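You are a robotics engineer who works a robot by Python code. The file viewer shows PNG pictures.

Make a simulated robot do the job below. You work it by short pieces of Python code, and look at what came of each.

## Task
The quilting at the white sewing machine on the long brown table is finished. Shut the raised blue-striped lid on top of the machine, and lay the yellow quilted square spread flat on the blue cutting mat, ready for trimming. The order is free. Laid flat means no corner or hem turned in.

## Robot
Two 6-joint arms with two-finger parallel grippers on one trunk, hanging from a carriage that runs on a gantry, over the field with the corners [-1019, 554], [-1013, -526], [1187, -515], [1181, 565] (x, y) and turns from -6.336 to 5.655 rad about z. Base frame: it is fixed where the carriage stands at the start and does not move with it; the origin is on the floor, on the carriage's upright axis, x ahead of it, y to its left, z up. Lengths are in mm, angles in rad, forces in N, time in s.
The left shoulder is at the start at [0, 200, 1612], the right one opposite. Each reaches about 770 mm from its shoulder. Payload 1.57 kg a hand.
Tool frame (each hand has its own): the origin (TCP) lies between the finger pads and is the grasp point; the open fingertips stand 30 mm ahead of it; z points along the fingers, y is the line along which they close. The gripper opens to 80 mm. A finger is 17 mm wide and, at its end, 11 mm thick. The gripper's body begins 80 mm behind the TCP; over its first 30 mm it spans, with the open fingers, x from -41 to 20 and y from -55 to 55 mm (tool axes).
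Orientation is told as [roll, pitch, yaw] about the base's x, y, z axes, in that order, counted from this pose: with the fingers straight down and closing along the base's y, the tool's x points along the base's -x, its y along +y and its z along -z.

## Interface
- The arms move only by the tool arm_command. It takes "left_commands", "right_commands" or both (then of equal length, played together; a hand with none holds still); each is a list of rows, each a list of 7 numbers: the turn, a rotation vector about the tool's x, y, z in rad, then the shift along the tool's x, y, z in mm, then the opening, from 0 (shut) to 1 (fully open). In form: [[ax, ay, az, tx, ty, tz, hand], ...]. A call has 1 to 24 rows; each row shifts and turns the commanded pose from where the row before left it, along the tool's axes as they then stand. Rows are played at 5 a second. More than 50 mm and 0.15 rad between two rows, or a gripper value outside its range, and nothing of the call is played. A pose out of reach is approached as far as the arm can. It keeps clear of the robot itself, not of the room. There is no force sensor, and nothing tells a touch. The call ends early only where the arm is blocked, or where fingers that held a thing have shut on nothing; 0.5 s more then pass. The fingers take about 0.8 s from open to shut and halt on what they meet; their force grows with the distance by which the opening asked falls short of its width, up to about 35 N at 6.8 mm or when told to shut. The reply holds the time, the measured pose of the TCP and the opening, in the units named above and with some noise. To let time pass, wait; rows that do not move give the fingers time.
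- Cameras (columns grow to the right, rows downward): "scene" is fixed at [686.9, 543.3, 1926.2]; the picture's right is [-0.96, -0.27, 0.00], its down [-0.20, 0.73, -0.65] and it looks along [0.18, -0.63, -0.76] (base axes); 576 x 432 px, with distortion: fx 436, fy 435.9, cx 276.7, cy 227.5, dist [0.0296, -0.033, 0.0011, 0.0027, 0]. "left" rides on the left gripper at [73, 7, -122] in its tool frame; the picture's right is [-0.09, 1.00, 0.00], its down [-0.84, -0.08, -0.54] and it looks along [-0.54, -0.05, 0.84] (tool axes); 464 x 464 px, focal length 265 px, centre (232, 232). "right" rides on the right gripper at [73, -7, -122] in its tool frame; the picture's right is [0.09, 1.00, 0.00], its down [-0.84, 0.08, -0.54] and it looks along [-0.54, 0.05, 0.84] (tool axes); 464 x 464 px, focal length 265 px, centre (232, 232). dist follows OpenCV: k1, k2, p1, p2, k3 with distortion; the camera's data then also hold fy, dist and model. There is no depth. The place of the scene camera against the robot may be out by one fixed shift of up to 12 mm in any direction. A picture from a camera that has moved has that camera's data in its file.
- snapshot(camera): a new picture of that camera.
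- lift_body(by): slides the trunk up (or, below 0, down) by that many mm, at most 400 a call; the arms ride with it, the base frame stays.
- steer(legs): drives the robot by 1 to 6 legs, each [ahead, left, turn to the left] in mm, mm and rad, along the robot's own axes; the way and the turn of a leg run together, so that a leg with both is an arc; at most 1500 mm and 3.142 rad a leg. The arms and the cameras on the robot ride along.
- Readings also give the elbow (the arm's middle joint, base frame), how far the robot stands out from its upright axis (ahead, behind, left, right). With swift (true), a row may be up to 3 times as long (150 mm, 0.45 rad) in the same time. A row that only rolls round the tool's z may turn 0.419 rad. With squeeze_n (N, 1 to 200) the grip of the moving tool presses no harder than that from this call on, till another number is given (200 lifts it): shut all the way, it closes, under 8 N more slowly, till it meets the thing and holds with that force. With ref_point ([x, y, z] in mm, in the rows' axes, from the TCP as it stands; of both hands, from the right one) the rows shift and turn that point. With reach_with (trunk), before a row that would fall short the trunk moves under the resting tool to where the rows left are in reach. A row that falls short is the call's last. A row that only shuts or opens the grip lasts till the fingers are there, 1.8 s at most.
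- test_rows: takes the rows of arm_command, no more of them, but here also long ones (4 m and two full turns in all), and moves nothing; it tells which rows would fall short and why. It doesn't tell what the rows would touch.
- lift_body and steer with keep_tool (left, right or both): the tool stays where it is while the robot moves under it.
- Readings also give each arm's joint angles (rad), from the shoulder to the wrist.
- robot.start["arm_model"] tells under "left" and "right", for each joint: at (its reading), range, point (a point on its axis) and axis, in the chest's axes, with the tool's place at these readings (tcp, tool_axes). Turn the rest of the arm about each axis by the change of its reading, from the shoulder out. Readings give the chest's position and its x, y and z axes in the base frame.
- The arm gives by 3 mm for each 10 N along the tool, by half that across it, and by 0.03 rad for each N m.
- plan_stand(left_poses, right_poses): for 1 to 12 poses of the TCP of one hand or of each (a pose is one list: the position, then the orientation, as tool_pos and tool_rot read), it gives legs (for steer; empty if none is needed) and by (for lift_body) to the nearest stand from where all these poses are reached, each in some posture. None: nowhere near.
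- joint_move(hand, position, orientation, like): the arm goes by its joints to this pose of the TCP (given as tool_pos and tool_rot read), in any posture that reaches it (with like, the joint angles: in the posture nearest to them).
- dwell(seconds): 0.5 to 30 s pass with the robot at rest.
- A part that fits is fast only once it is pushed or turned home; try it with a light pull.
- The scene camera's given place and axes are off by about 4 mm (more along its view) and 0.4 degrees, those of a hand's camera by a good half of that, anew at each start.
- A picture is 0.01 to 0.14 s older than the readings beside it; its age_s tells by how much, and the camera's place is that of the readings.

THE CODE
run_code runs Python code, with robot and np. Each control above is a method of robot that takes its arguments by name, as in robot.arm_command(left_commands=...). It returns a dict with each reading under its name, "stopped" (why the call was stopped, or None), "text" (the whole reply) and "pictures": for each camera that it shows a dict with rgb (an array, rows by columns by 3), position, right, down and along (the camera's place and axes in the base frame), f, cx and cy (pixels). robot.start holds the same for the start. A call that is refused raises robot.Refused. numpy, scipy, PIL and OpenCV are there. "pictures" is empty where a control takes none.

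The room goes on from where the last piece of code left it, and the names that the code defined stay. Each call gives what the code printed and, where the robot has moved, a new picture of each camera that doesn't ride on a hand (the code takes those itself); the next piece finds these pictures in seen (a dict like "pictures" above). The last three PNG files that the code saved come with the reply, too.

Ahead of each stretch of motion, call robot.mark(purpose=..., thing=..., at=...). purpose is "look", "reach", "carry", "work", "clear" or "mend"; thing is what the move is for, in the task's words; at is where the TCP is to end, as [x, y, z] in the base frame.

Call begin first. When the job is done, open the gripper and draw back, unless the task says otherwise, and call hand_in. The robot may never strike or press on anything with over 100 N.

Request:
begin()

```text
The code runs in /workdir/runs/start0.
t: 0.0
left_tool_pos: [374.9, 131.2, 1001.8]
left_tool_rot: [-0.001, -0.001, 0.0]
left_finger_gap: 80.3
left_joint angles: [-0.18, 0.635, 0.0, 0.326, 0.0, -0.96, 0.18]
left_elbow: [201.7, 165.0, 1390.2]
right_tool_pos: [374.2, -134.8, 1000.4]
right_tool_rot: [0.001, 0.0, 0.001]
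right_finger_gap: 80.2
right_joint angles: [-0.171, 0.632, 0.0, 0.33, 0.0, -0.96, 0.171]
right_elbow: [204.8, -168.0, 1385.0]
trunk travel left (down, up): [-611.0, 25.0]
robot x, y, heading: [4.8, -1.6, -0.001]
stands out: [418.0, 94.0, 273.0, 273.0]
chest position: [0.3, 0.2, 1613.1]
chest axes: [[1.0, 0.0, 0.0], [0.0, 1.0, 0.0], [0.0, 0.0, 1.0]]
at 0 s; pictures: scene
```

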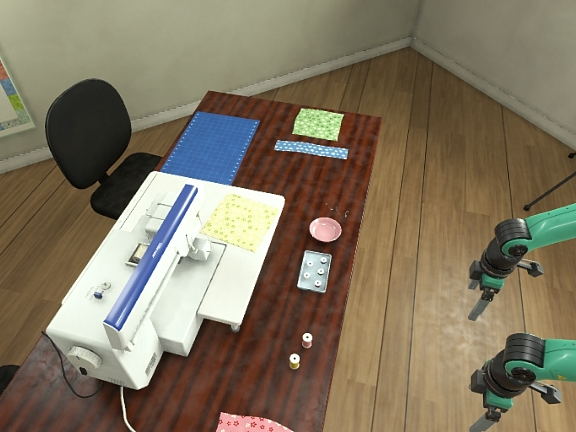

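```python
import cv2, json
from PIL import Image
print({k:v for k,v in robot.start.items() if k not in('pictures','text')})
P={}
for c in ['scene','left','right']:
    r=robot.snapshot(camera=c)
    P[c]=r['pictures'][c]
    print(c,{k:v for k,v in P[c].items() if k!='rgb'})
im=Image.fromarray(P['scene']['rgb'])
im.crop((30,80,340,400)).resize((1240,1280),Image.LANCZOS).save('s.png')
Image.fromarray(P['left']['rgb']).resize((928,928),Image.LANCZOS).save('l.png')
Image.fromarray(P['right']['rgb']).resize((928,928),Image.LANCZOS).save('r.png')
```

```text
{'stopped': None, 't': 0.0, 'left_tool_pos': [374.9, 131.2, 1001.8], 'left_tool_rot': [-0.001, -0.001, 0.0], 'left_finger_gap': 80.3, 'left_joint angles': [-0.18, 0.635, 0.0, 0.326, 0.0, -0.96, 0.18], 'left_elbow': [201.7, 165.0, 1390.2], 'right_tool_pos': [374.2, -134.8, 1000.4], 'right_tool_rot': [0.001, 0.0, 0.001], 'right_finger_gap': 80.2, 'right_joint angles': [-0.171, 0.632, 0.0, 0.33, 0.0, -0.96, 0.171], 'right_elbow': [204.8, -168.0, 1385.0], 'trunk travel left (down, up)': [-611.0, 25.0], 'robot x, y, heading': [4.8, -1.6, -0.001], 'stands out': [418.0, 94.0, 273.0, 273.0], 'chest position': [0.3, 0.2, 1613.1], 'chest axes': [[1.0, 0.0, 0.0], [0.0, 1.0, 0.0], [0.0, 0.0, 1.0]], 'arm_model': {'left': {'at': [-0.18012, 0.63478, 0.0, 0.32585, 0.0, -0.95993, 0.17994], 'range': [[-1.8675, 1.8675], [-1.15192, 2.16421], [0.0, 0.0], [0.03491, 2.56563], [-2.86234, 2.86234], [-0.95993, 2.00713], [-3.00197, 3.00197]], 'point': [[0.0, 199.6, 95.2], [0.0, 199.6, 0.0], [53.0, 189.9, -73.1], [203.2, 162.6, -224.1], [245.0, 155.0, -294.5], [373.9, 131.5, -386.2], [374.0, 131.5, -456.2]], 'axis': [[0.0, 0.0, 1.0], [-0.1791, -0.9838, 0.0], [0.0, 0.0, 0.0], [-0.1791, -0.9838, 0.0], [-0.8063, 0.1468, 0.573], [-0.1791, -0.9838, 0.0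], [-0.0007, 0.0001, 1.0]], 'slides': [False, False, False, False, False, False, False], 'tcp': [374.1, 131.5, -611.2], 'tool_axes': [[-1.0, 0.0, -0.0007], [0.0, 1.0, -0.0001], [0.0007, -0.0001, -1.0]]}, 'right': {'at': [-0.17087, 0.63094, 0.0, 0.32899, 0.0, -0.95993, 0.17069], 'range': [[-1.8675, 1.8675], [-1.15192, 2.16421], [0.0, 0.0], [0.03491, 2.56563], [-2.86234, 2.86234], [-0.95993, 2.00713], [-3.00197, 3.00197]], 'point': [[0.0, -199.6, 95.2], [0.0, -199.6, 0.0], [52.8, -190.5, -73.4], [202.7, -164.6, -224.8], [244.5, -157.4, -295.4], [373.6, -135.1, -387.1], [373.6, -135.1, -457.1]], 'axis': [[0.0, 0.0, -1.0], [0.17, -0.9854, 0.0], [0.0, 0.0, 0.0], [0.17, -0.9854, 0.0], [0.8073, 0.1393, -0.5735], [0.17, -0.9854, 0.0], [0.0001, 0.0, -1.0]], 'slides': [False, False, False, False, False, False, False], 'tcp': [373.6, -135.1, -612.1], 'tool_axes': [[-1.0, -0.0001, -0.0001], [-0.0001, 1.0, 0.0], [0.0001, 0.0, -1.0]]}}}
scene {'position': array([ 686.9,  543.3, 1926.2]), 'right': array([-0.9631, -0.2693,  0.    ]), 'down': array([-0.2043,  0.7306, -0.6515]), 'along': array([ 0.1754, -0.6274, -0.7587]), 'f': 436.0, 'cx': 276.7, 'cy': 227.5, 'fy': 435.9, 'dist': array([ 0.0296, -0.033 ,  0.0011,  0.0027,  0.    ]), 'model': 'radial', 'age_s': 0.066}
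left {'position': array([ 301.3,  137.3, 1121. ]), 'right': array([0.0922, 0.9957, 0.001 ]), 'down': array([ 0.8364, -0.078 ,  0.5425]), 'along': array([ 0.5403, -0.0492, -0.8401]), 'f': 264.7, 'cx': 232.0, 'cy': 232.0, 'age_s': 0.034}
right {'position': array([ 301.4, -142.7, 1121.7]), 'right': array([-0.0923,  0.9957,  0.0014]), 'down': array([0.8372, 0.0769, 0.5416]), 'along': array([ 0.5392,  0.051 , -0.8406]), 'f': 264.7, 'cx': 232.0, 'cy': 232.0, 'age_s': 0.018}
at 0 s; pictures: s.png, l.png, r.png
```

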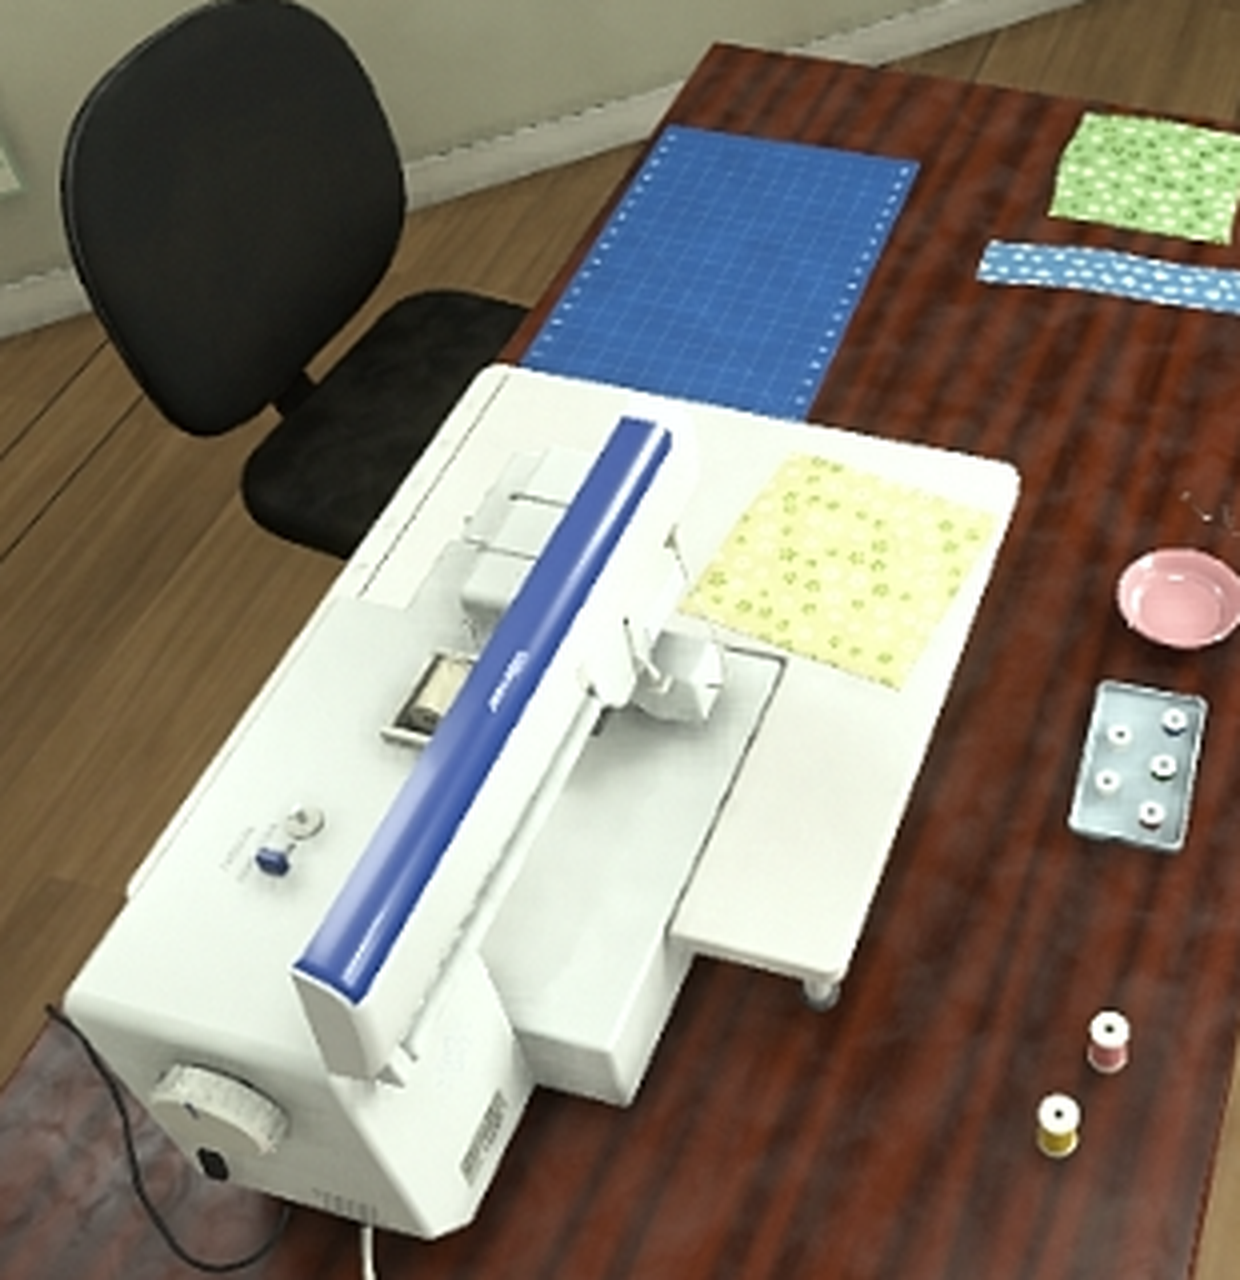

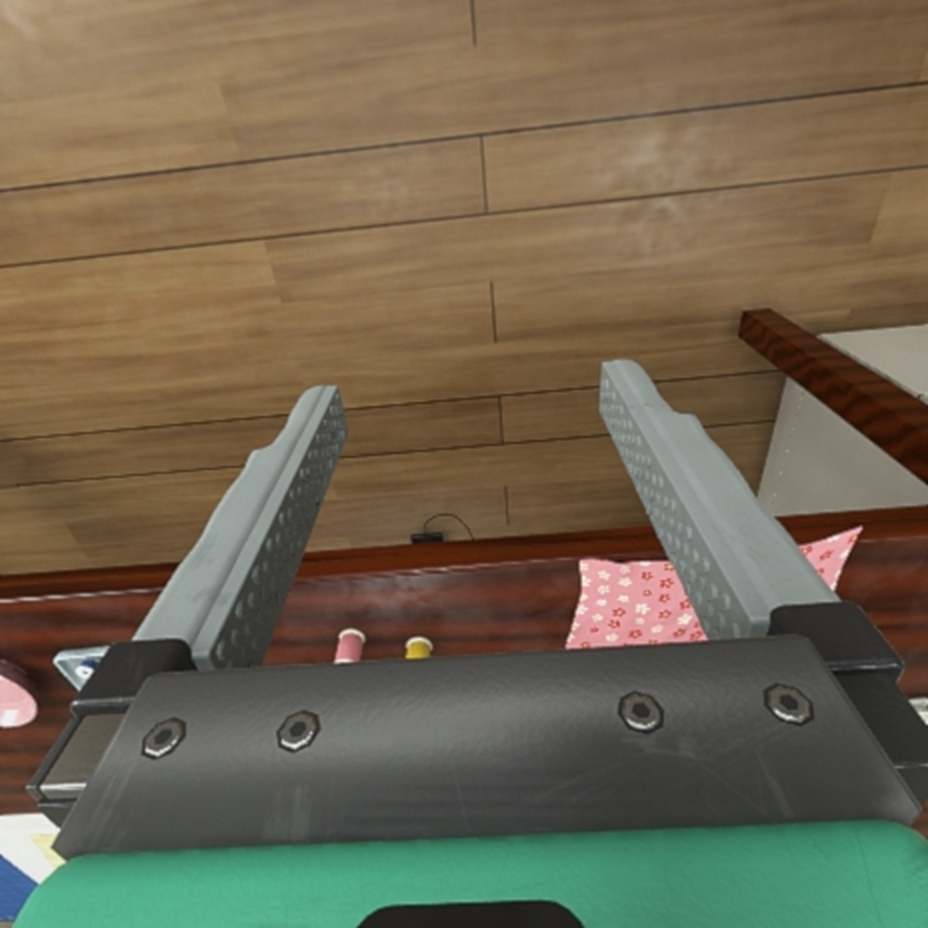

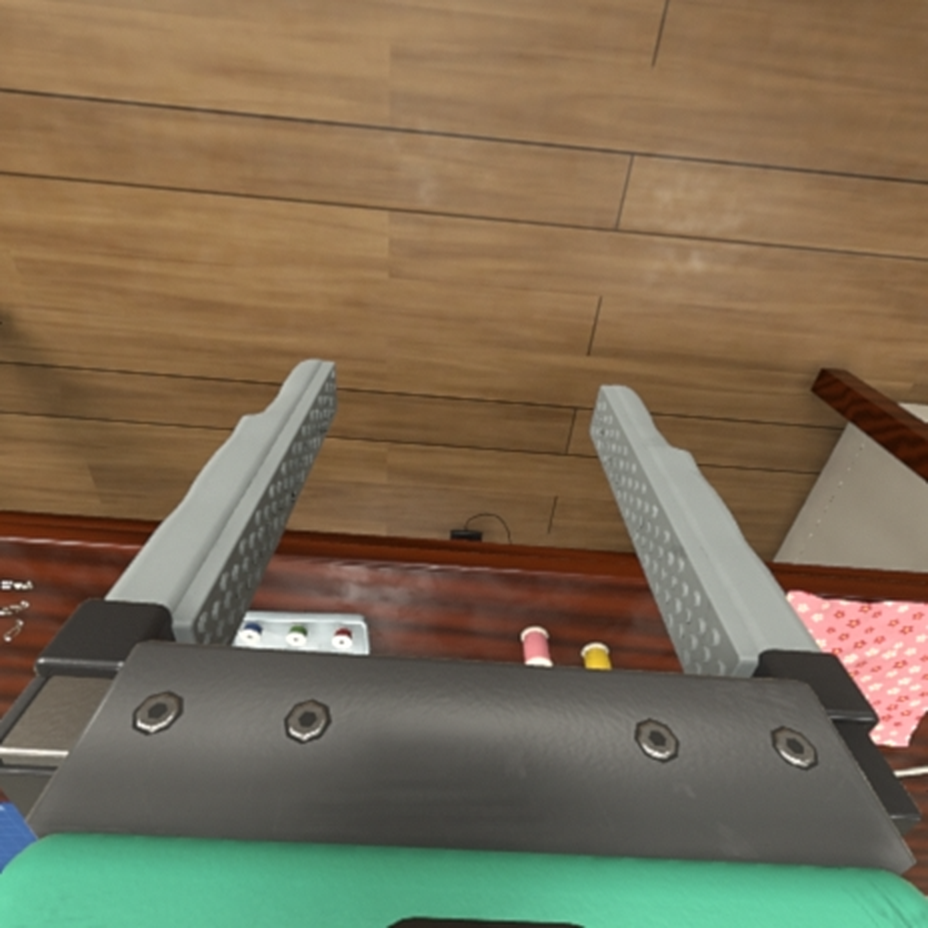

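```python
from scipy.spatial.transform import Rotation as Rot, Slerp
def ray(p,u,v):
    if 'dist' in p:
        K=np.array([[p['f'],0,p['cx']],[0,p['fy'],p['cy']],[0,0,1]])
        x,y=cv2.undistortPoints(np.array([[[u,v]]],float),K,np.array(p['dist'])).ravel()
    else:
        x=(u-p['cx'])/p['f'];y=(v-p['cy'])/p['f']
    d=np.array(p['along'])+x*np.array(p['right'])+y*np.array(p['down'])
    return np.array(p['position'],float),d/np.linalg.norm(d)
def atz(p,u,v,z):
    o,d=ray(p,u,v);return o+d*(z-o[2])/d[2]
def proj(p,X):
    X=np.atleast_2d(np.array(X,float))-p['position']
    c=np.stack([X@p['right'],X@p['down'],X@p['along']],1)
    if 'dist' in p:
        K=np.array([[p['f'],0,p['cx']],[0,p['fy'],p['cy']],[0,0,1]])
        return cv2.projectPoints(c,np.zeros(3),np.zeros(3),K,np.array(p['dist']))[0].reshape(-1,2)
    return np.stack([p['cx']+p['f']*c[:,0]/c[:,2],p['cy']+p['f']*c[:,1]/c[:,2]],1)
def tri(*obs):
    A=np.zeros((3,3));b=np.zeros(3);rs=[]
    for p,u,v in obs:
        o,d=ray(p,u,v);M=np.eye(3)-np.outer(d,d);A+=M;b+=M@o;rs.append((o,M))
    X=np.linalg.solve(A,b)
    return X.round(1),[round(float(np.linalg.norm(M@(X-o))),1) for o,M in rs]
from PIL import ImageDraw
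def crop(p,box,s,name,pts=None,step=10,gamma=None):
    a=p['rgb'] if isinstance(p,dict) else p
    if gamma: a=(255*(a/255.)**gamma).astype(np.uint8)
    im=Image.fromarray(a).crop(box).resize(((box[2]-box[0])*s,(box[3]-box[1])*s),Image.BICUBIC)
    d=ImageDraw.Draw(im)
    for u in range((box[0]//step+1)*step,box[2],step):
        x=(u-box[0]+.5)*s;d.line([x,0,x,8],fill='red');d.text((x+2,8),str(u),fill='red')
    for v in range((box[1]//step+1)*step,box[3],step):
        y=(v-box[1]+.5)*s;d.line([0,y,8,y],fill='red');d.text((10,y-5),str(v),fill='red')
    if pts is not None:
        for u,v in pts:
            x=(u-box[0]+.5)*s;y=(v-box[1]+.5)*s;d.ellipse([x-3,y-3,x+3,y+3],outline='magenta')
    im.save(name)
def avg(cam,n=8):
    ps=[robot.snapshot(camera=cam)['pictures'][cam] for i in range(n)]
    p=dict(ps[0]);p['rgb']=np.mean([q['rgb'] for q in ps],0).round().astype(np.uint8)
    for k in ['position','right','down','along']: p[k]=np.mean([q[k] for q in ps],0)
    return p
S0=avg('scene');L0=avg('left',4);R0=avg('right',4)
print(tri((S0,220,412.5),(R0,454,372.5)))
print(tri((S0,307,336.5),(R0,269,331)))
print(tri((S0,318,283.5),(R0,171,319.5)))
print(tri((S0,323.5,259.7),(R0,126,317),(L0,43,335)))
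crop(S0,(90,160,300,370),6,'s.png',gamma=2)
crop(S0,(200,240,350,432),6,'s2.png')
crop(R0,(100,280,464,400),4,'r.png')
```

```text
(array([841.8, 301.5, 855.4]), [80.7, 80.7])
(array([756.1, -28.7, 780.3]), [5.2, 5.2])
(array([ 766.7, -230. ,  756.1]), [3.0, 3.0])
(array([ 769.1, -325.1,  754.4]), [5.3, 4.1, 1.5])
at 0 s; pictures: s.png, s2.png, r.png
```

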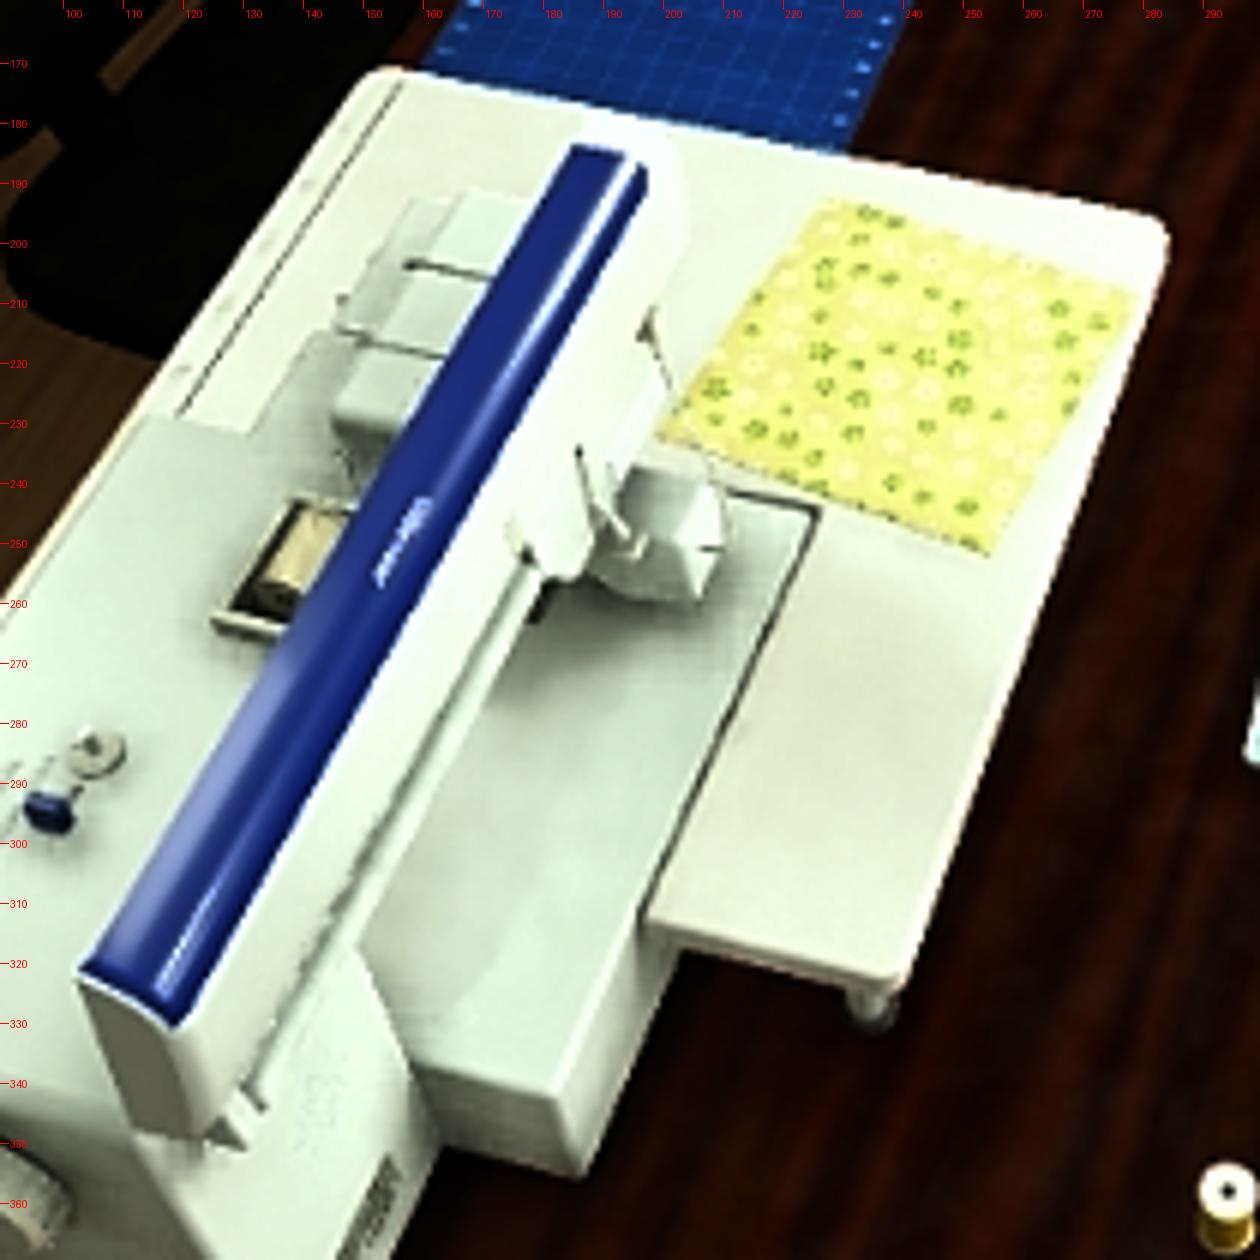

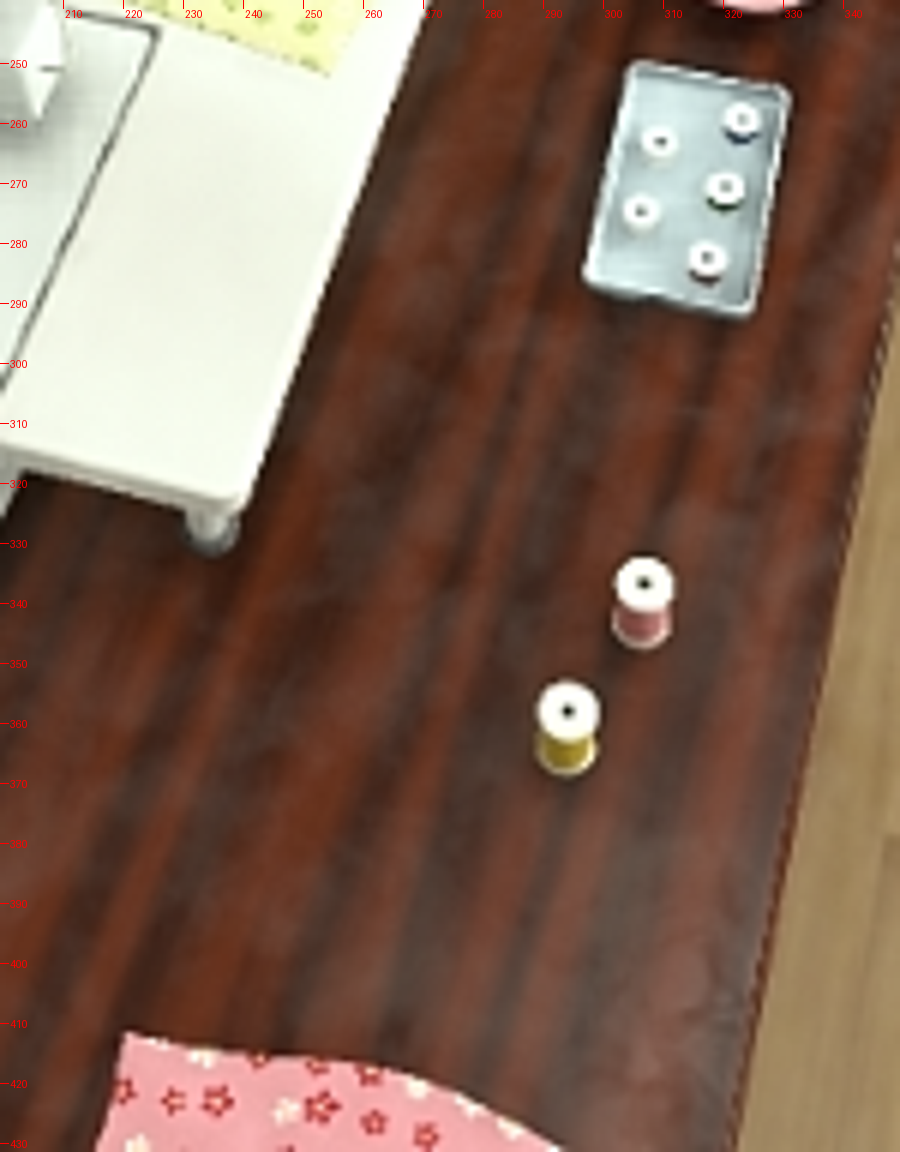

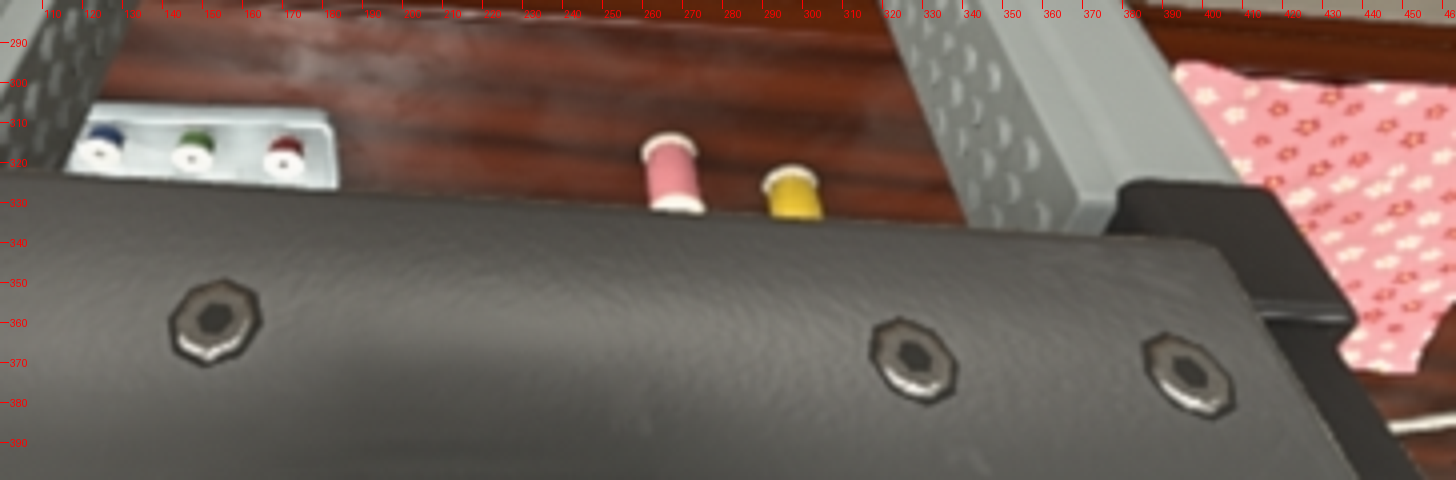

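```python
np.set_printoptions(precision=2,suppress=True)
print(tri((S0,220,411.5),(R0,436,371)))
print(tri((S0,317,282.3),(R0,170,320)), tri((S0,323,259.2),(R0,124.5,317.3)))
for z in (740,):
    print('mat',[atz(S0,*q,z) for q in [(197,111.5),(259.5,120.5),(231,185),(160,171)]])
    print('table',[atz(S0,*q,z) for q in [(208.5,91),(381,117),(322,431),(0,397)]])
for z in (810,820,830):
    print(z,'cloth',[atz(S0,*q,z) for q in [(227,192),(279,208),(254.5,252),(198,232)]])
    print('ext',[atz(S0,*q,z) for q in [(151,170),(286,196),(239,323),(197,312)]])
for z in (1040,1060,1120,1150,1180):
    print(z,'lid',[atz(S0,*q,z) for q in [(185,184),(197,187),(103,321),(119,330),(112,349),(124,349),(98,295)]])
# ortho view
def ortho(p,z,xr,yr,s=1.0):
    xs=np.arange(xr[1],xr[0],-1/s);ys=np.arange(yr[1],yr[0],-1/s)
    Y,X=np.meshgrid(ys,xs)
    uv=proj(p,np.stack([X.ravel(),Y.ravel(),np.full(X.size,z)],1)).astype(np.float32)
    a=cv2.remap(p['rgb'],uv[:,0].reshape(X.shape),uv[:,1].reshape(X.shape),cv2.INTER_CUBIC)
    im=Image.fromarray(a);d=ImageDraw.Draw(im)
    st=100 if s<2 else 20
    for x in range(int(np.ceil(xr[0]/st))*st,int(xr[1]),st):
        v=(xr[1]-x)*s;d.line([0,v,10,v],fill='red');d.text((12,v-5),str(x),fill='red')
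    for y in range(int(np.ceil(yr[0]/st))*st,int(yr[1]),st):
        u=(yr[1]-y)*s;d.line([u,0,u,10],fill='red');d.text((u-10,12),str(y),fill='red')
    return im
ortho(S0,740,(600,1700),(-1400,300),0.8).save('o1.png')
ortho(S0,820,(800,1450),(-650,200),1.5).save('o2.png')
```

```text
(array([855.6, 289.9, 837.7]), [71.0, 71.0])
(array([ 770.5, -233.2,  755.2]), [3.9, 3.9]) (array([ 771. , -327.9,  754.8]), [4.1, 4.1])
mat [array([ 1509.2 , -1021.76,   740.  ]), array([ 1209.08, -1033.25,   740.  ]), array([1192.59, -600.69,  740.  ]), array([1495.71, -600.26,  740.  ])]
table [array([ 1520.62, -1196.21,   740.  ]), array([  682.54, -1205.96,   740.  ]), array([666.62, 189.51, 740.  ]), array([1516.37,  338.94,  740.  ])]
810 cloth [array([1164.48, -494.75,  810.  ]), array([ 961.48, -468.79,  810.  ]), array([ 985.8 , -260.36,  810.  ]), array([1193.27, -289.76,  810.  ])]
ext [array([1483.38, -528.72,  810.  ]), array([ 952.98, -532.61,  810.  ]), array([951.98,  -7.06, 810.  ]), array([1080.34,   -7.77,  810.  ])]
820 cloth [array([1160.2 , -485.45,  820.  ]), array([ 959.02, -459.72,  820.  ]), array([ 983.12, -253.16,  820.  ]), array([1188.74, -282.3 ,  820.  ])]
ext [array([1476.25, -519.11,  820.  ]), array([ 950.6 , -522.97,  820.  ]), array([949.6 ,  -2.13, 820.  ]), array([1076.81,   -2.83,  820.  ])]
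830 cloth [array([1155.92, -476.15,  830.  ]), array([ 956.56, -450.65,  830.  ]), array([ 980.44, -245.96,  830.  ]), array([1184.2 , -274.84,  830.  ])]
ext [array([1469.11, -509.51,  830.  ]), array([ 948.21, -513.33,  830.  ]), array([947.23,   2.8 , 830.  ]), array([1073.29,    2.11,  830.  ])]
1040 lid [array([1195.97, -279.04, 1040.  ]), array([1157.27, -276.79, 1040.  ]), array([1195.03,  183.84, 1040.  ]), array([1149.16,  194.2 , 1040.  ]), array([1141.38,  238.53, 1040.  ]), array([1116.44,  231.63, 1040.  ]), array([1241.92,  126.1 , 1040.  ])]
1060 lid [array([1184.48, -260.48, 1060.  ]), array([1146.66, -258.28, 1060.  ]), array([1183.57,  191.95, 1060.  ]), array([1138.72,  202.08, 1060.  ]), array([1131.13,  245.41, 1060.  ]), array([1106.74,  238.66, 1060.  ]), array([1229.4 ,  135.52, 1060.  ])]
1120 lid [array([1150.02, -204.81, 1120.  ]), array([1114.81, -202.76, 1120.  ]), array([1149.16,  216.29, 1120.  ]), array([1107.43,  225.71, 1120.  ]), array([1100.35,  266.04, 1120.  ]), array([1077.66,  259.76, 1120.  ]), array([1191.82,  163.77, 1120.  ])]
1150 lid [array([1132.78, -176.97, 1150.  ]), array([1098.89, -175.  , 1150.  ]), array([1131.96,  228.46, 1150.  ]), array([1091.78,  237.53, 1150.  ]), array([1084.97,  276.36, 1150.  ]), array([1063.12,  270.31, 1150.  ]), array([1173.03,  177.89, 1150.  ])]
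1180 lid [array([1115.55, -149.13, 1180.  ]), array([1082.96, -147.23, 1180.  ]), array([1114.76,  240.63, 1180.  ]), array([1076.13,  249.35, 1180.  ]), array([1069.58,  286.68, 1180.  ]), array([1048.58,  280.86, 1180.  ]), array([1154.24,  192.01, 1180.  ])]
at 0 s; pictures: o1.png, o2.png
```

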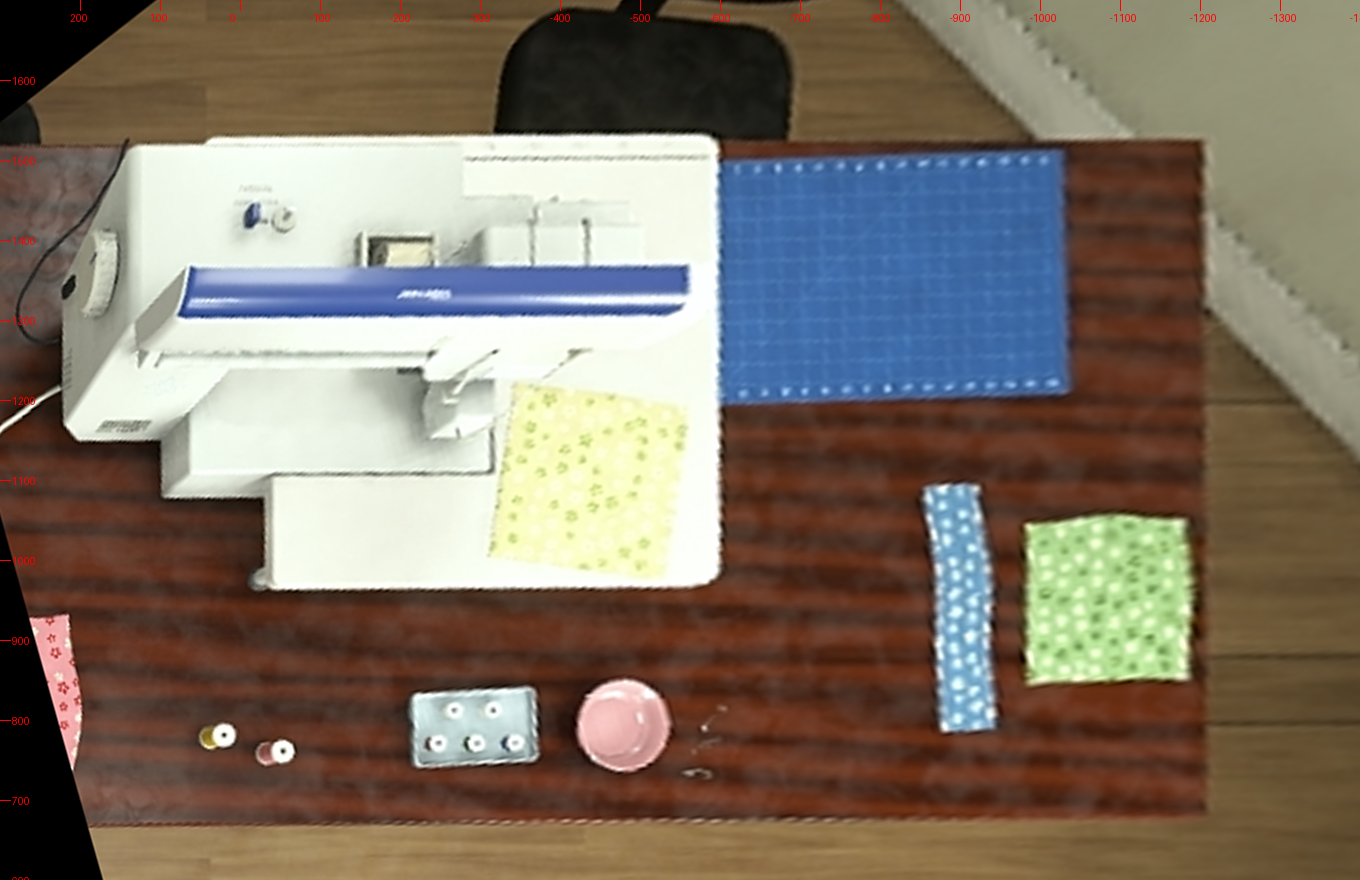

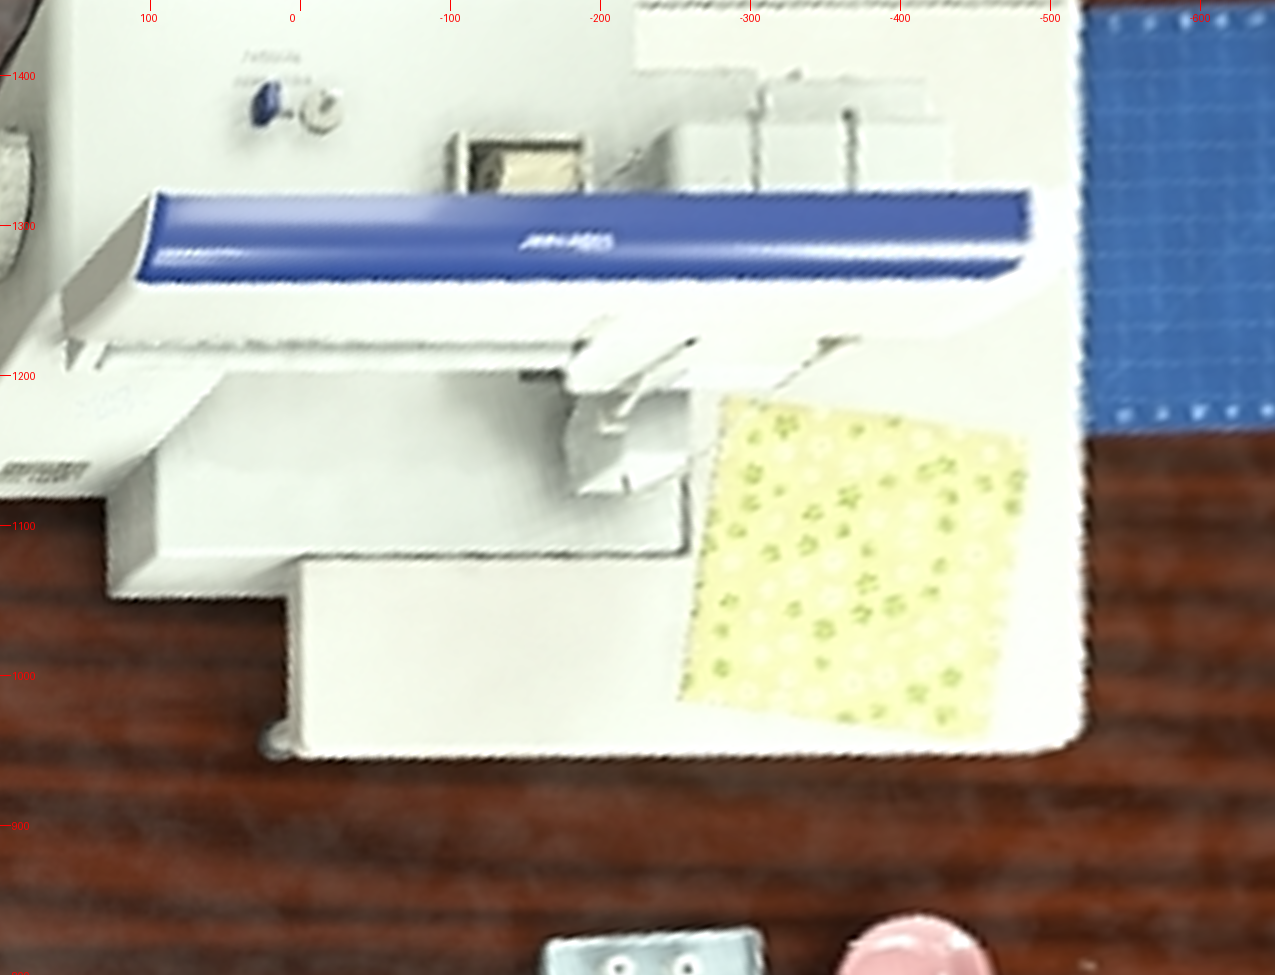

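```python
from scipy.optimize import least_squares
AM=robot.start['arm_model'];RD=np.diag([-1.,1,-1])
def RPY(r,p,y): return Rot.from_euler('xyz',[r,p,y]).as_matrix()@RD
def toRPY(R): return Rot.from_matrix(R@RD).as_euler('xyz')
def Rz(a): return Rot.from_euler('z',a).as_matrix()
def Ry(a): return Rot.from_euler('y',a).as_matrix()
def Rx(a): return Rot.from_euler('x',a).as_matrix()
J=[0,1,3,4,5,6]
def fk(h,q):
    m=AM[h];R=np.eye(3);t=np.zeros(3);pts=[]
    for k,j in enumerate(J):
        a=np.array(m['axis'][j]);a/=np.linalg.norm(a);p=np.array(m['point'][j])
        pts.append(R@p+t)
        Q=Rot.from_rotvec(a*(q[k]-m['at'][j])).as_matrix()
        t=t+R@(p-Q@p);R=R@Q
    return R@np.array(m['tcp'])+t,R@np.array(m['tool_axes']).T,pts
def ik(h,p,R,st,q0=None):
    m=AM[h];B=Rz(st[2]);pl=B.T@(np.array(p)-[st[0],st[1],st[3]]);Rl=B.T@R
    lo=np.array([m['range'][j][0] for j in J]);hi=np.array([m['range'][j][1] for j in J])
    if q0 is None:q0=np.array([0,0,0.9,0,-0.6,0])
    def f(q):
        a,b,_=fk(h,q);return np.r_[a-pl,300*Rot.from_matrix(b@Rl.T).as_rotvec()]
    s=least_squares(f,np.clip(q0,lo+1e-4,hi-1e-4),bounds=(lo,hi))
    return s.x,float(np.linalg.norm(s.fun))
def tcp(tip,R): return np.array(tip,float)-30*R[:,2]
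print(fk('left',[AM['left']['at'][j] for j in J])[:2])
st=(790,-340,-0.12,1613)
print('lid')
for tip,pt in [((1030,-70,1110),0.6),((1110,-60,1100),0.7),((1170,-60,1110),0.7),((1230,-60,1060),0.6)]:
    R=Rz(0.25)@RPY(0,-pt,0);print(tip,*ik('left',tcp(tip,R),R,st))
print('hover')
for z in (1613,1560):
  for h,tip,y in [('left',(1015,-280),-np.pi/2),('right',(997,-440),np.pi/2)]:
    for tz,pt in [(820,0),(860,0),(900,0.1),(1010,0.35)]:
        R=Rz(-0.12)@Ry(-pt)@RPY(0,0,y);print(z,h,tz,*ik(h,tcp((*tip,tz),R),R,(*st[:3],z)))
print('lay')
st2=(1175,-505,-1.1,1450)
for h,x,y in [('left',1430,-np.pi/2),('right',1270,np.pi/2)]:
    for ty,tz,pt in [(-900,940,0.75),(-800,840,0.45),(-700,745,0)]:
        R=Rz(-np.pi/2)@Ry(-pt)@RPY(0,0,y);print(h,tz,*ik(h,tcp((x,ty,tz),R),R,st2))
```

```text
(array([ 374.1,  131.5, -611.2]), array([[-1.,  0.,  0.],
       [ 0.,  1., -0.],
       [-0., -0., -1.]]))
lid
(1030, -70, 1110) [ 0.54 -0.64  2.21  0.12 -0.96 -0.21] 5.788485049672597
(1110, -60, 1100) [ 0.41 -0.42  2.01  0.03 -0.9  -0.05] 1.0401615011934504e-13
(1170, -60, 1110) [ 0.33 -0.24  1.91 -0.03 -0.96  0.05] 4.264072621264006
(1230, -60, 1060) [ 0.29  0.04  1.49 -0.06 -0.94  0.1 ] 1.310629923313963e-09
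hover
1613 left 820 [-0.48  0.3   0.25  0.   -0.51 -1.09] 46.58707217185216
1613 left 860 [-0.48  0.34  0.25  0.   -0.58 -1.09] 11.721960057533604
1613 left 900 [-0.54  0.04  0.95 -0.06 -0.9  -1.  ] 1.8428153750848358e-13
1613 left 1010 [-0.65 -0.34  1.66 -0.24 -0.96 -0.83] 33.56233437434846
1613 right 820 [-0.52  0.31  0.25  0.   -0.52 -1.05] 49.28265453901045
1613 right 860 [-0.52  0.35  0.25  0.   -0.59 -1.05] 14.625344729872907
1613 right 900 [-0.58  0.06  0.91 -0.07 -0.9  -0.95] 8.557481045636493e-11
1613 right 1010 [-0.7  -0.32  1.63 -0.25 -0.96 -0.78] 36.66115600235893
1560 left 820 [-0.48  0.36  0.25  0.   -0.61 -1.09] 0.6427369776451293
1560 left 860 [-0.48  0.12  0.85  0.   -0.96 -1.09] 12.865646237479362
1560 left 900 [-0.53 -0.08  1.2  -0.06 -0.96 -1.02] 36.46543300169148
1560 left 1010 [-0.6  -0.46  1.87 -0.2  -0.96 -0.92] 63.51504409367699
1560 right 820 [-0.52  0.37  0.25  0.   -0.61 -1.05] 3.6185747188074378
1560 right 860 [-0.52  0.14  0.82  0.   -0.96 -1.05] 11.29761147146793
1560 right 900 [-0.57 -0.05  1.16 -0.06 -0.96 -0.97] 36.59920851217217
1560 right 1010 [-0.64 -0.43  1.84 -0.21 -0.96 -0.87] 67.04064221088316
lay
left 940 [-0.23  0.18  1.41  0.22 -0.86 -1.89] 1.1700373374263212e-10
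left 840 [-0.2   0.1   1.26  0.15 -0.93 -1.91] 2.783968471524139e-13
left 745 [-0.21  0.37  0.49  0.   -0.86 -1.83] 5.119416311756014e-13
right 940 [-0.55  0.05  1.38 -0.72 -0.96 -0.32] 58.193826460655046
right 840 [-0.72  0.16  0.99 -0.5  -0.96 -0.14] 45.706497892889494
right 745 [-0.73  0.34  0.54  0.   -0.88 -0.37] 4.057226967965941e-13
at 0 s; pictures: none, as the robot has not moved
```

```python
last=dict(robot.start)
def upd(r,show=True):
    global last
    last={**last,**{k:v for k,v in r.items() if k!='pictures'}}
    if show:
        print('stopped:',r.get('stopped'),'t',r.get('t'))
        for h in('left','right'):
            print(h,last[h+'_tool_pos'],last[h+'_tool_rot'],'gap',last[h+'_finger_gap'],'q',last[h+'_joint angles'])
        print('base',last['robot x, y, heading'],'chest',last['chest position'])
    return r
def pose(h): return np.array(last[h+'_tool_pos'],float),RPY(*last[h+'_tool_rot'])
def tipof(h):
    p,R=pose(h);return p+30*R[:,2]
def stand():
    c=last['chest position'];a=last['chest axes'][0];return (c[0],c[1],np.arctan2(a[1],a[0]),c[2])
G={'left':1.,'right':1.}
def torows(start,path):
    p,R=start;rows=[]
    for q,Q,g in path:
        rows.append([float(v) for v in np.r_[Rot.from_matrix(R.T@Q).as_rotvec(),R.T@(np.array(q)-p),np.clip(g,0,1)]]);p,R=np.array(q),Q
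    return rows
def line(a,b,n,ease=True):
    s=Slerp([0,1],Rot.from_matrix([a[1],b[1]]));out=[]
    for i in range(1,n+1):
        t=i/n
        if ease:t=min(1,0.6*t+0.4*(3*t*t-2*t**3))
        out.append((np.array(a[0])*(1-t)+np.array(b[0])*t,s(t).as_matrix(),a[2]*(1-t)+b[2]*t))
    return out
def cur(h): return (*pose(h),G[h])
CMD={}
def play(paths,test=False,starts=None,**kw):
    args={h+'_commands':torows((starts or {}).get(h) or pose(h),pa) for h,pa in paths.items()}
    if test:
        r=robot.test_rows(**args);print(r['text']);return r
    r=robot.arm_command(**args,**kw)
    for h,pa in paths.items(): G[h]=pa[-1][2];CMD[h]=(np.array(pa[-1][0]),pa[-1][1])
    upd(r)
    for h,pa in paths.items(): print(h,'err',pose(h)[0]-pa[-1][0],Rot.from_matrix(pose(h)[1]@pa[-1][1].T).as_rotvec())
    return r
def restand(p,R,a,b):
    Q=Rz(b[2]-a[2]);return Q@(np.array(p)-[a[0],a[1],a[3]])+[b[0],b[1],b[3]],Q@R
stA=(790,-340,-0.12,1613)
for tip,pt in [((1030,-90,1120),0.8),((1110,-90,1100),0.8),((1170,-90,1110),0.8),((1230,-90,1060),0.7)]:
    R=RPY(0,-pt,0);print(tip,*ik('left',tcp(tip,R),R,stA))
RL=RPY(0,-0.8,0);pL=tcp((1025,-90,1120),RL)
RR=Rz(-0.12)@Ry(-0.3)@RPY(0,0,np.pi/2);pR=tcp((1010,-450,955),RR)
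print(ik('right',pR,RR,stA))
a=restand(pL,RL,stA,stand());b=restand(pR,RR,stA,stand());print(a[0],b[0])
paths={'left':line(cur('left'),(*a,0.0),14),'right':line(cur('right'),(*b,0.7),14)}
play(paths,test=True);
```

```text
(1030, -90, 1120) [ 0.97 -0.71  2.14  0.7  -0.96 -1.12] 8.44062761895687
(1110, -90, 1100) [ 0.55 -0.47  1.97  0.43 -0.79 -0.62] 2.395067263848144e-13
(1170, -90, 1110) [ 0.41 -0.29  1.9   0.28 -0.84 -0.39] 1.0010581984353971e-12
(1230, -90, 1060) [ 0.32 -0.02  1.51  0.18 -0.8  -0.28] 2.6283164662885068e-11
(array([-0.63, -0.16,  1.37, -0.21, -0.96, -0.84]), 5.943958018207567)
[ 182.32  273.96 1141.  ] [223.02 -82.67 983.76]
left hand would fall short: row 1, 2, 3, 4, 5, 6, 7, 8, 9, 10, 11, 12, 13, 14 (row 1: joint 5 at its end (1 is at the shoulder); short by 14.0 mm and 0.035 rad; another posture of the arm reaches the last pose; with reach_with the robot looks for a place from which the rows are in reach)
right hand would fall short: row 1, 2, 3, 4, 5, 6, 7, 8, 9, 10, 11, 13 (row 1: joint 5 at its end (1 is at the shoulder); short by 6.0 mm and 0.035 rad; no clear posture reaches the last pose from here; it does with the tool turned by [0.0, -0.262, 0.0] rad about the base axes; with reach_with the robot looks for a place from which the rows are in reach)
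at 0 s; pictures: scene
```

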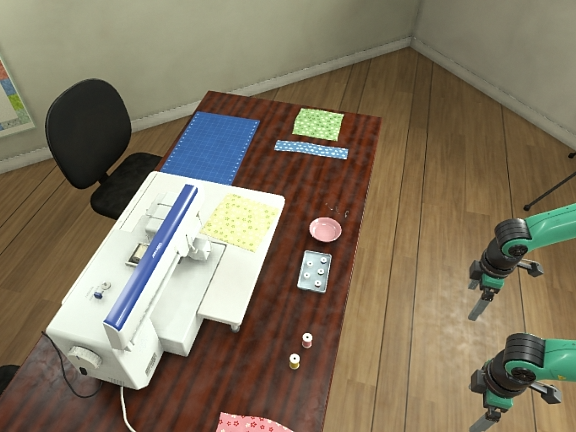

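```python
def qnow(h): return np.array(last[h+'_joint angles'])[J]
def fkw(h,q,st):
    p,R,_=fk(h,q);B=Rz(st[2]);return B@p+[st[0],st[1],st[3]],B@R
def jline(h,q1,g1,n,st=None,q0=None,g0=None):
    st=st or stand();q0=qnow(h) if q0 is None else q0;g0=G[h] if g0 is None else g0;out=[]
    for i in range(1,n+1):
        t=i/n;t=0.6*t+0.4*(3*t*t-2*t**3)
        q=q0*(1-t)+q1*t
        out.append((*fkw(h,q,st),g0*(1-t)+g1*t))
    return out
RL=RPY(0,-0.88,0.2);pL=tcp((1035,-95,1120),RL)
RR=Rz(-0.12)@Ry(-0.45)@RPY(0,0,np.pi/2);pR=tcp((1010,-450,955),RR)
qL,e=ik('left',pL,RL,stA);print(qL,e)
qR,e=ik('right',pR,RR,stA);print(qR,e)
paths={'left':jline('left',qL,0.,12),'right':jline('right',qR,0.7,12)}
paths={'left':jline('left',qL,0.,14),'right':jline('right',qR,0.7,14)}
play(paths,test=True);
```

```text
[ 0.39 -0.78  2.1   0.12 -0.44 -0.15] 1.819231230586614e-13
[-0.77 -0.22  1.38 -0.41 -0.86 -0.58] 3.900613935721192e-13
every row is in reach
at 0 s; pictures: scene
```

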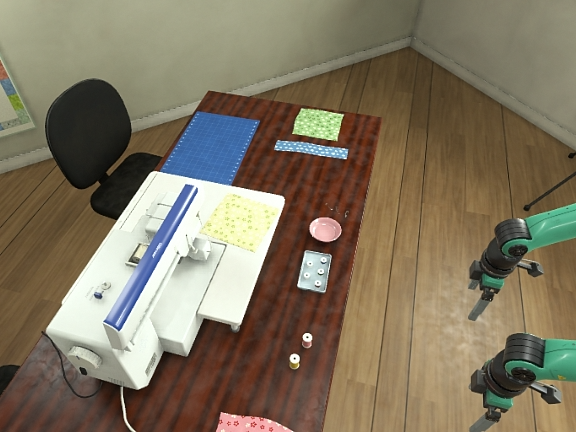

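```python
def leg(to):
    s=stand();th=to[2]-s[2];d=Rz(-s[2])[:2,:2]@(np.array(to[:2])-s[:2])
    V=np.eye(2) if abs(th)<1e-6 else np.array([[np.sin(th),-(1-np.cos(th))],[1-np.cos(th),np.sin(th)]])/th
    v=np.linalg.solve(V,d);return [float(v[0]),float(v[1]),float(th)]
stA=(782,-340,-0.12,1613)
robot.mark(purpose='reach',thing='raised blue-striped lid',at=[1004,-100,1139])
play(paths)
lg=leg(stA);print(lg)
upd(robot.steer(legs=[lg]))
L1=avg('left',4);R1=avg('right',4);S1=avg('scene',4)
crop(L1,(0,0,464,464),2,'l.png',step=20);crop(R1,(0,0,464,464),2,'r.png',step=20)
```

```text
stopped: None t 1.4
left [352.4, 182.0, 964.6] [-0.047, -0.217, 0.083] gap 59.8 q [-0.035, 0.274, 0.0, 0.784, 0.03, -0.838, 0.094]
right [352.7, -113.1, 978.4] [-0.059, -0.052, 0.279] gap 74.2 q [-0.274, 0.698, 0.0, 0.026, -0.091, -0.674, 0.066]
base [4.8, -1.6, -0.001] chest [0.3, 0.2, 1612.9]
left err [ 160.14  -83.49 -174.61] [-0.17  0.64 -0.25]
right err [133.86 -30.43  -3.71] [ 0.3   0.3  -1.26]
[801.173734793185, -292.8896619887956, -0.12]
stopped: stopped in leg 1: the robot was blocked; the commanded pose is now the measured one t 11.5
left [1074.5, -158.6, 964.6] [-0.049, -0.23, -0.015] gap 59.8 q [-0.037, 0.248, 0.0, 0.82, 0.028, -0.834, 0.103]
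right [1049.1, -454.3, 977.7] [-0.055, -0.053, 0.172] gap 74.2 q [-0.272, 0.698, 0.0, 0.024, -0.091, -0.674, 0.066]
base [710.0, -305.4, -0.107] chest [710.2, -304.6, 1611.1]
at 12 s; pictures: scene, l.png, r.png
```

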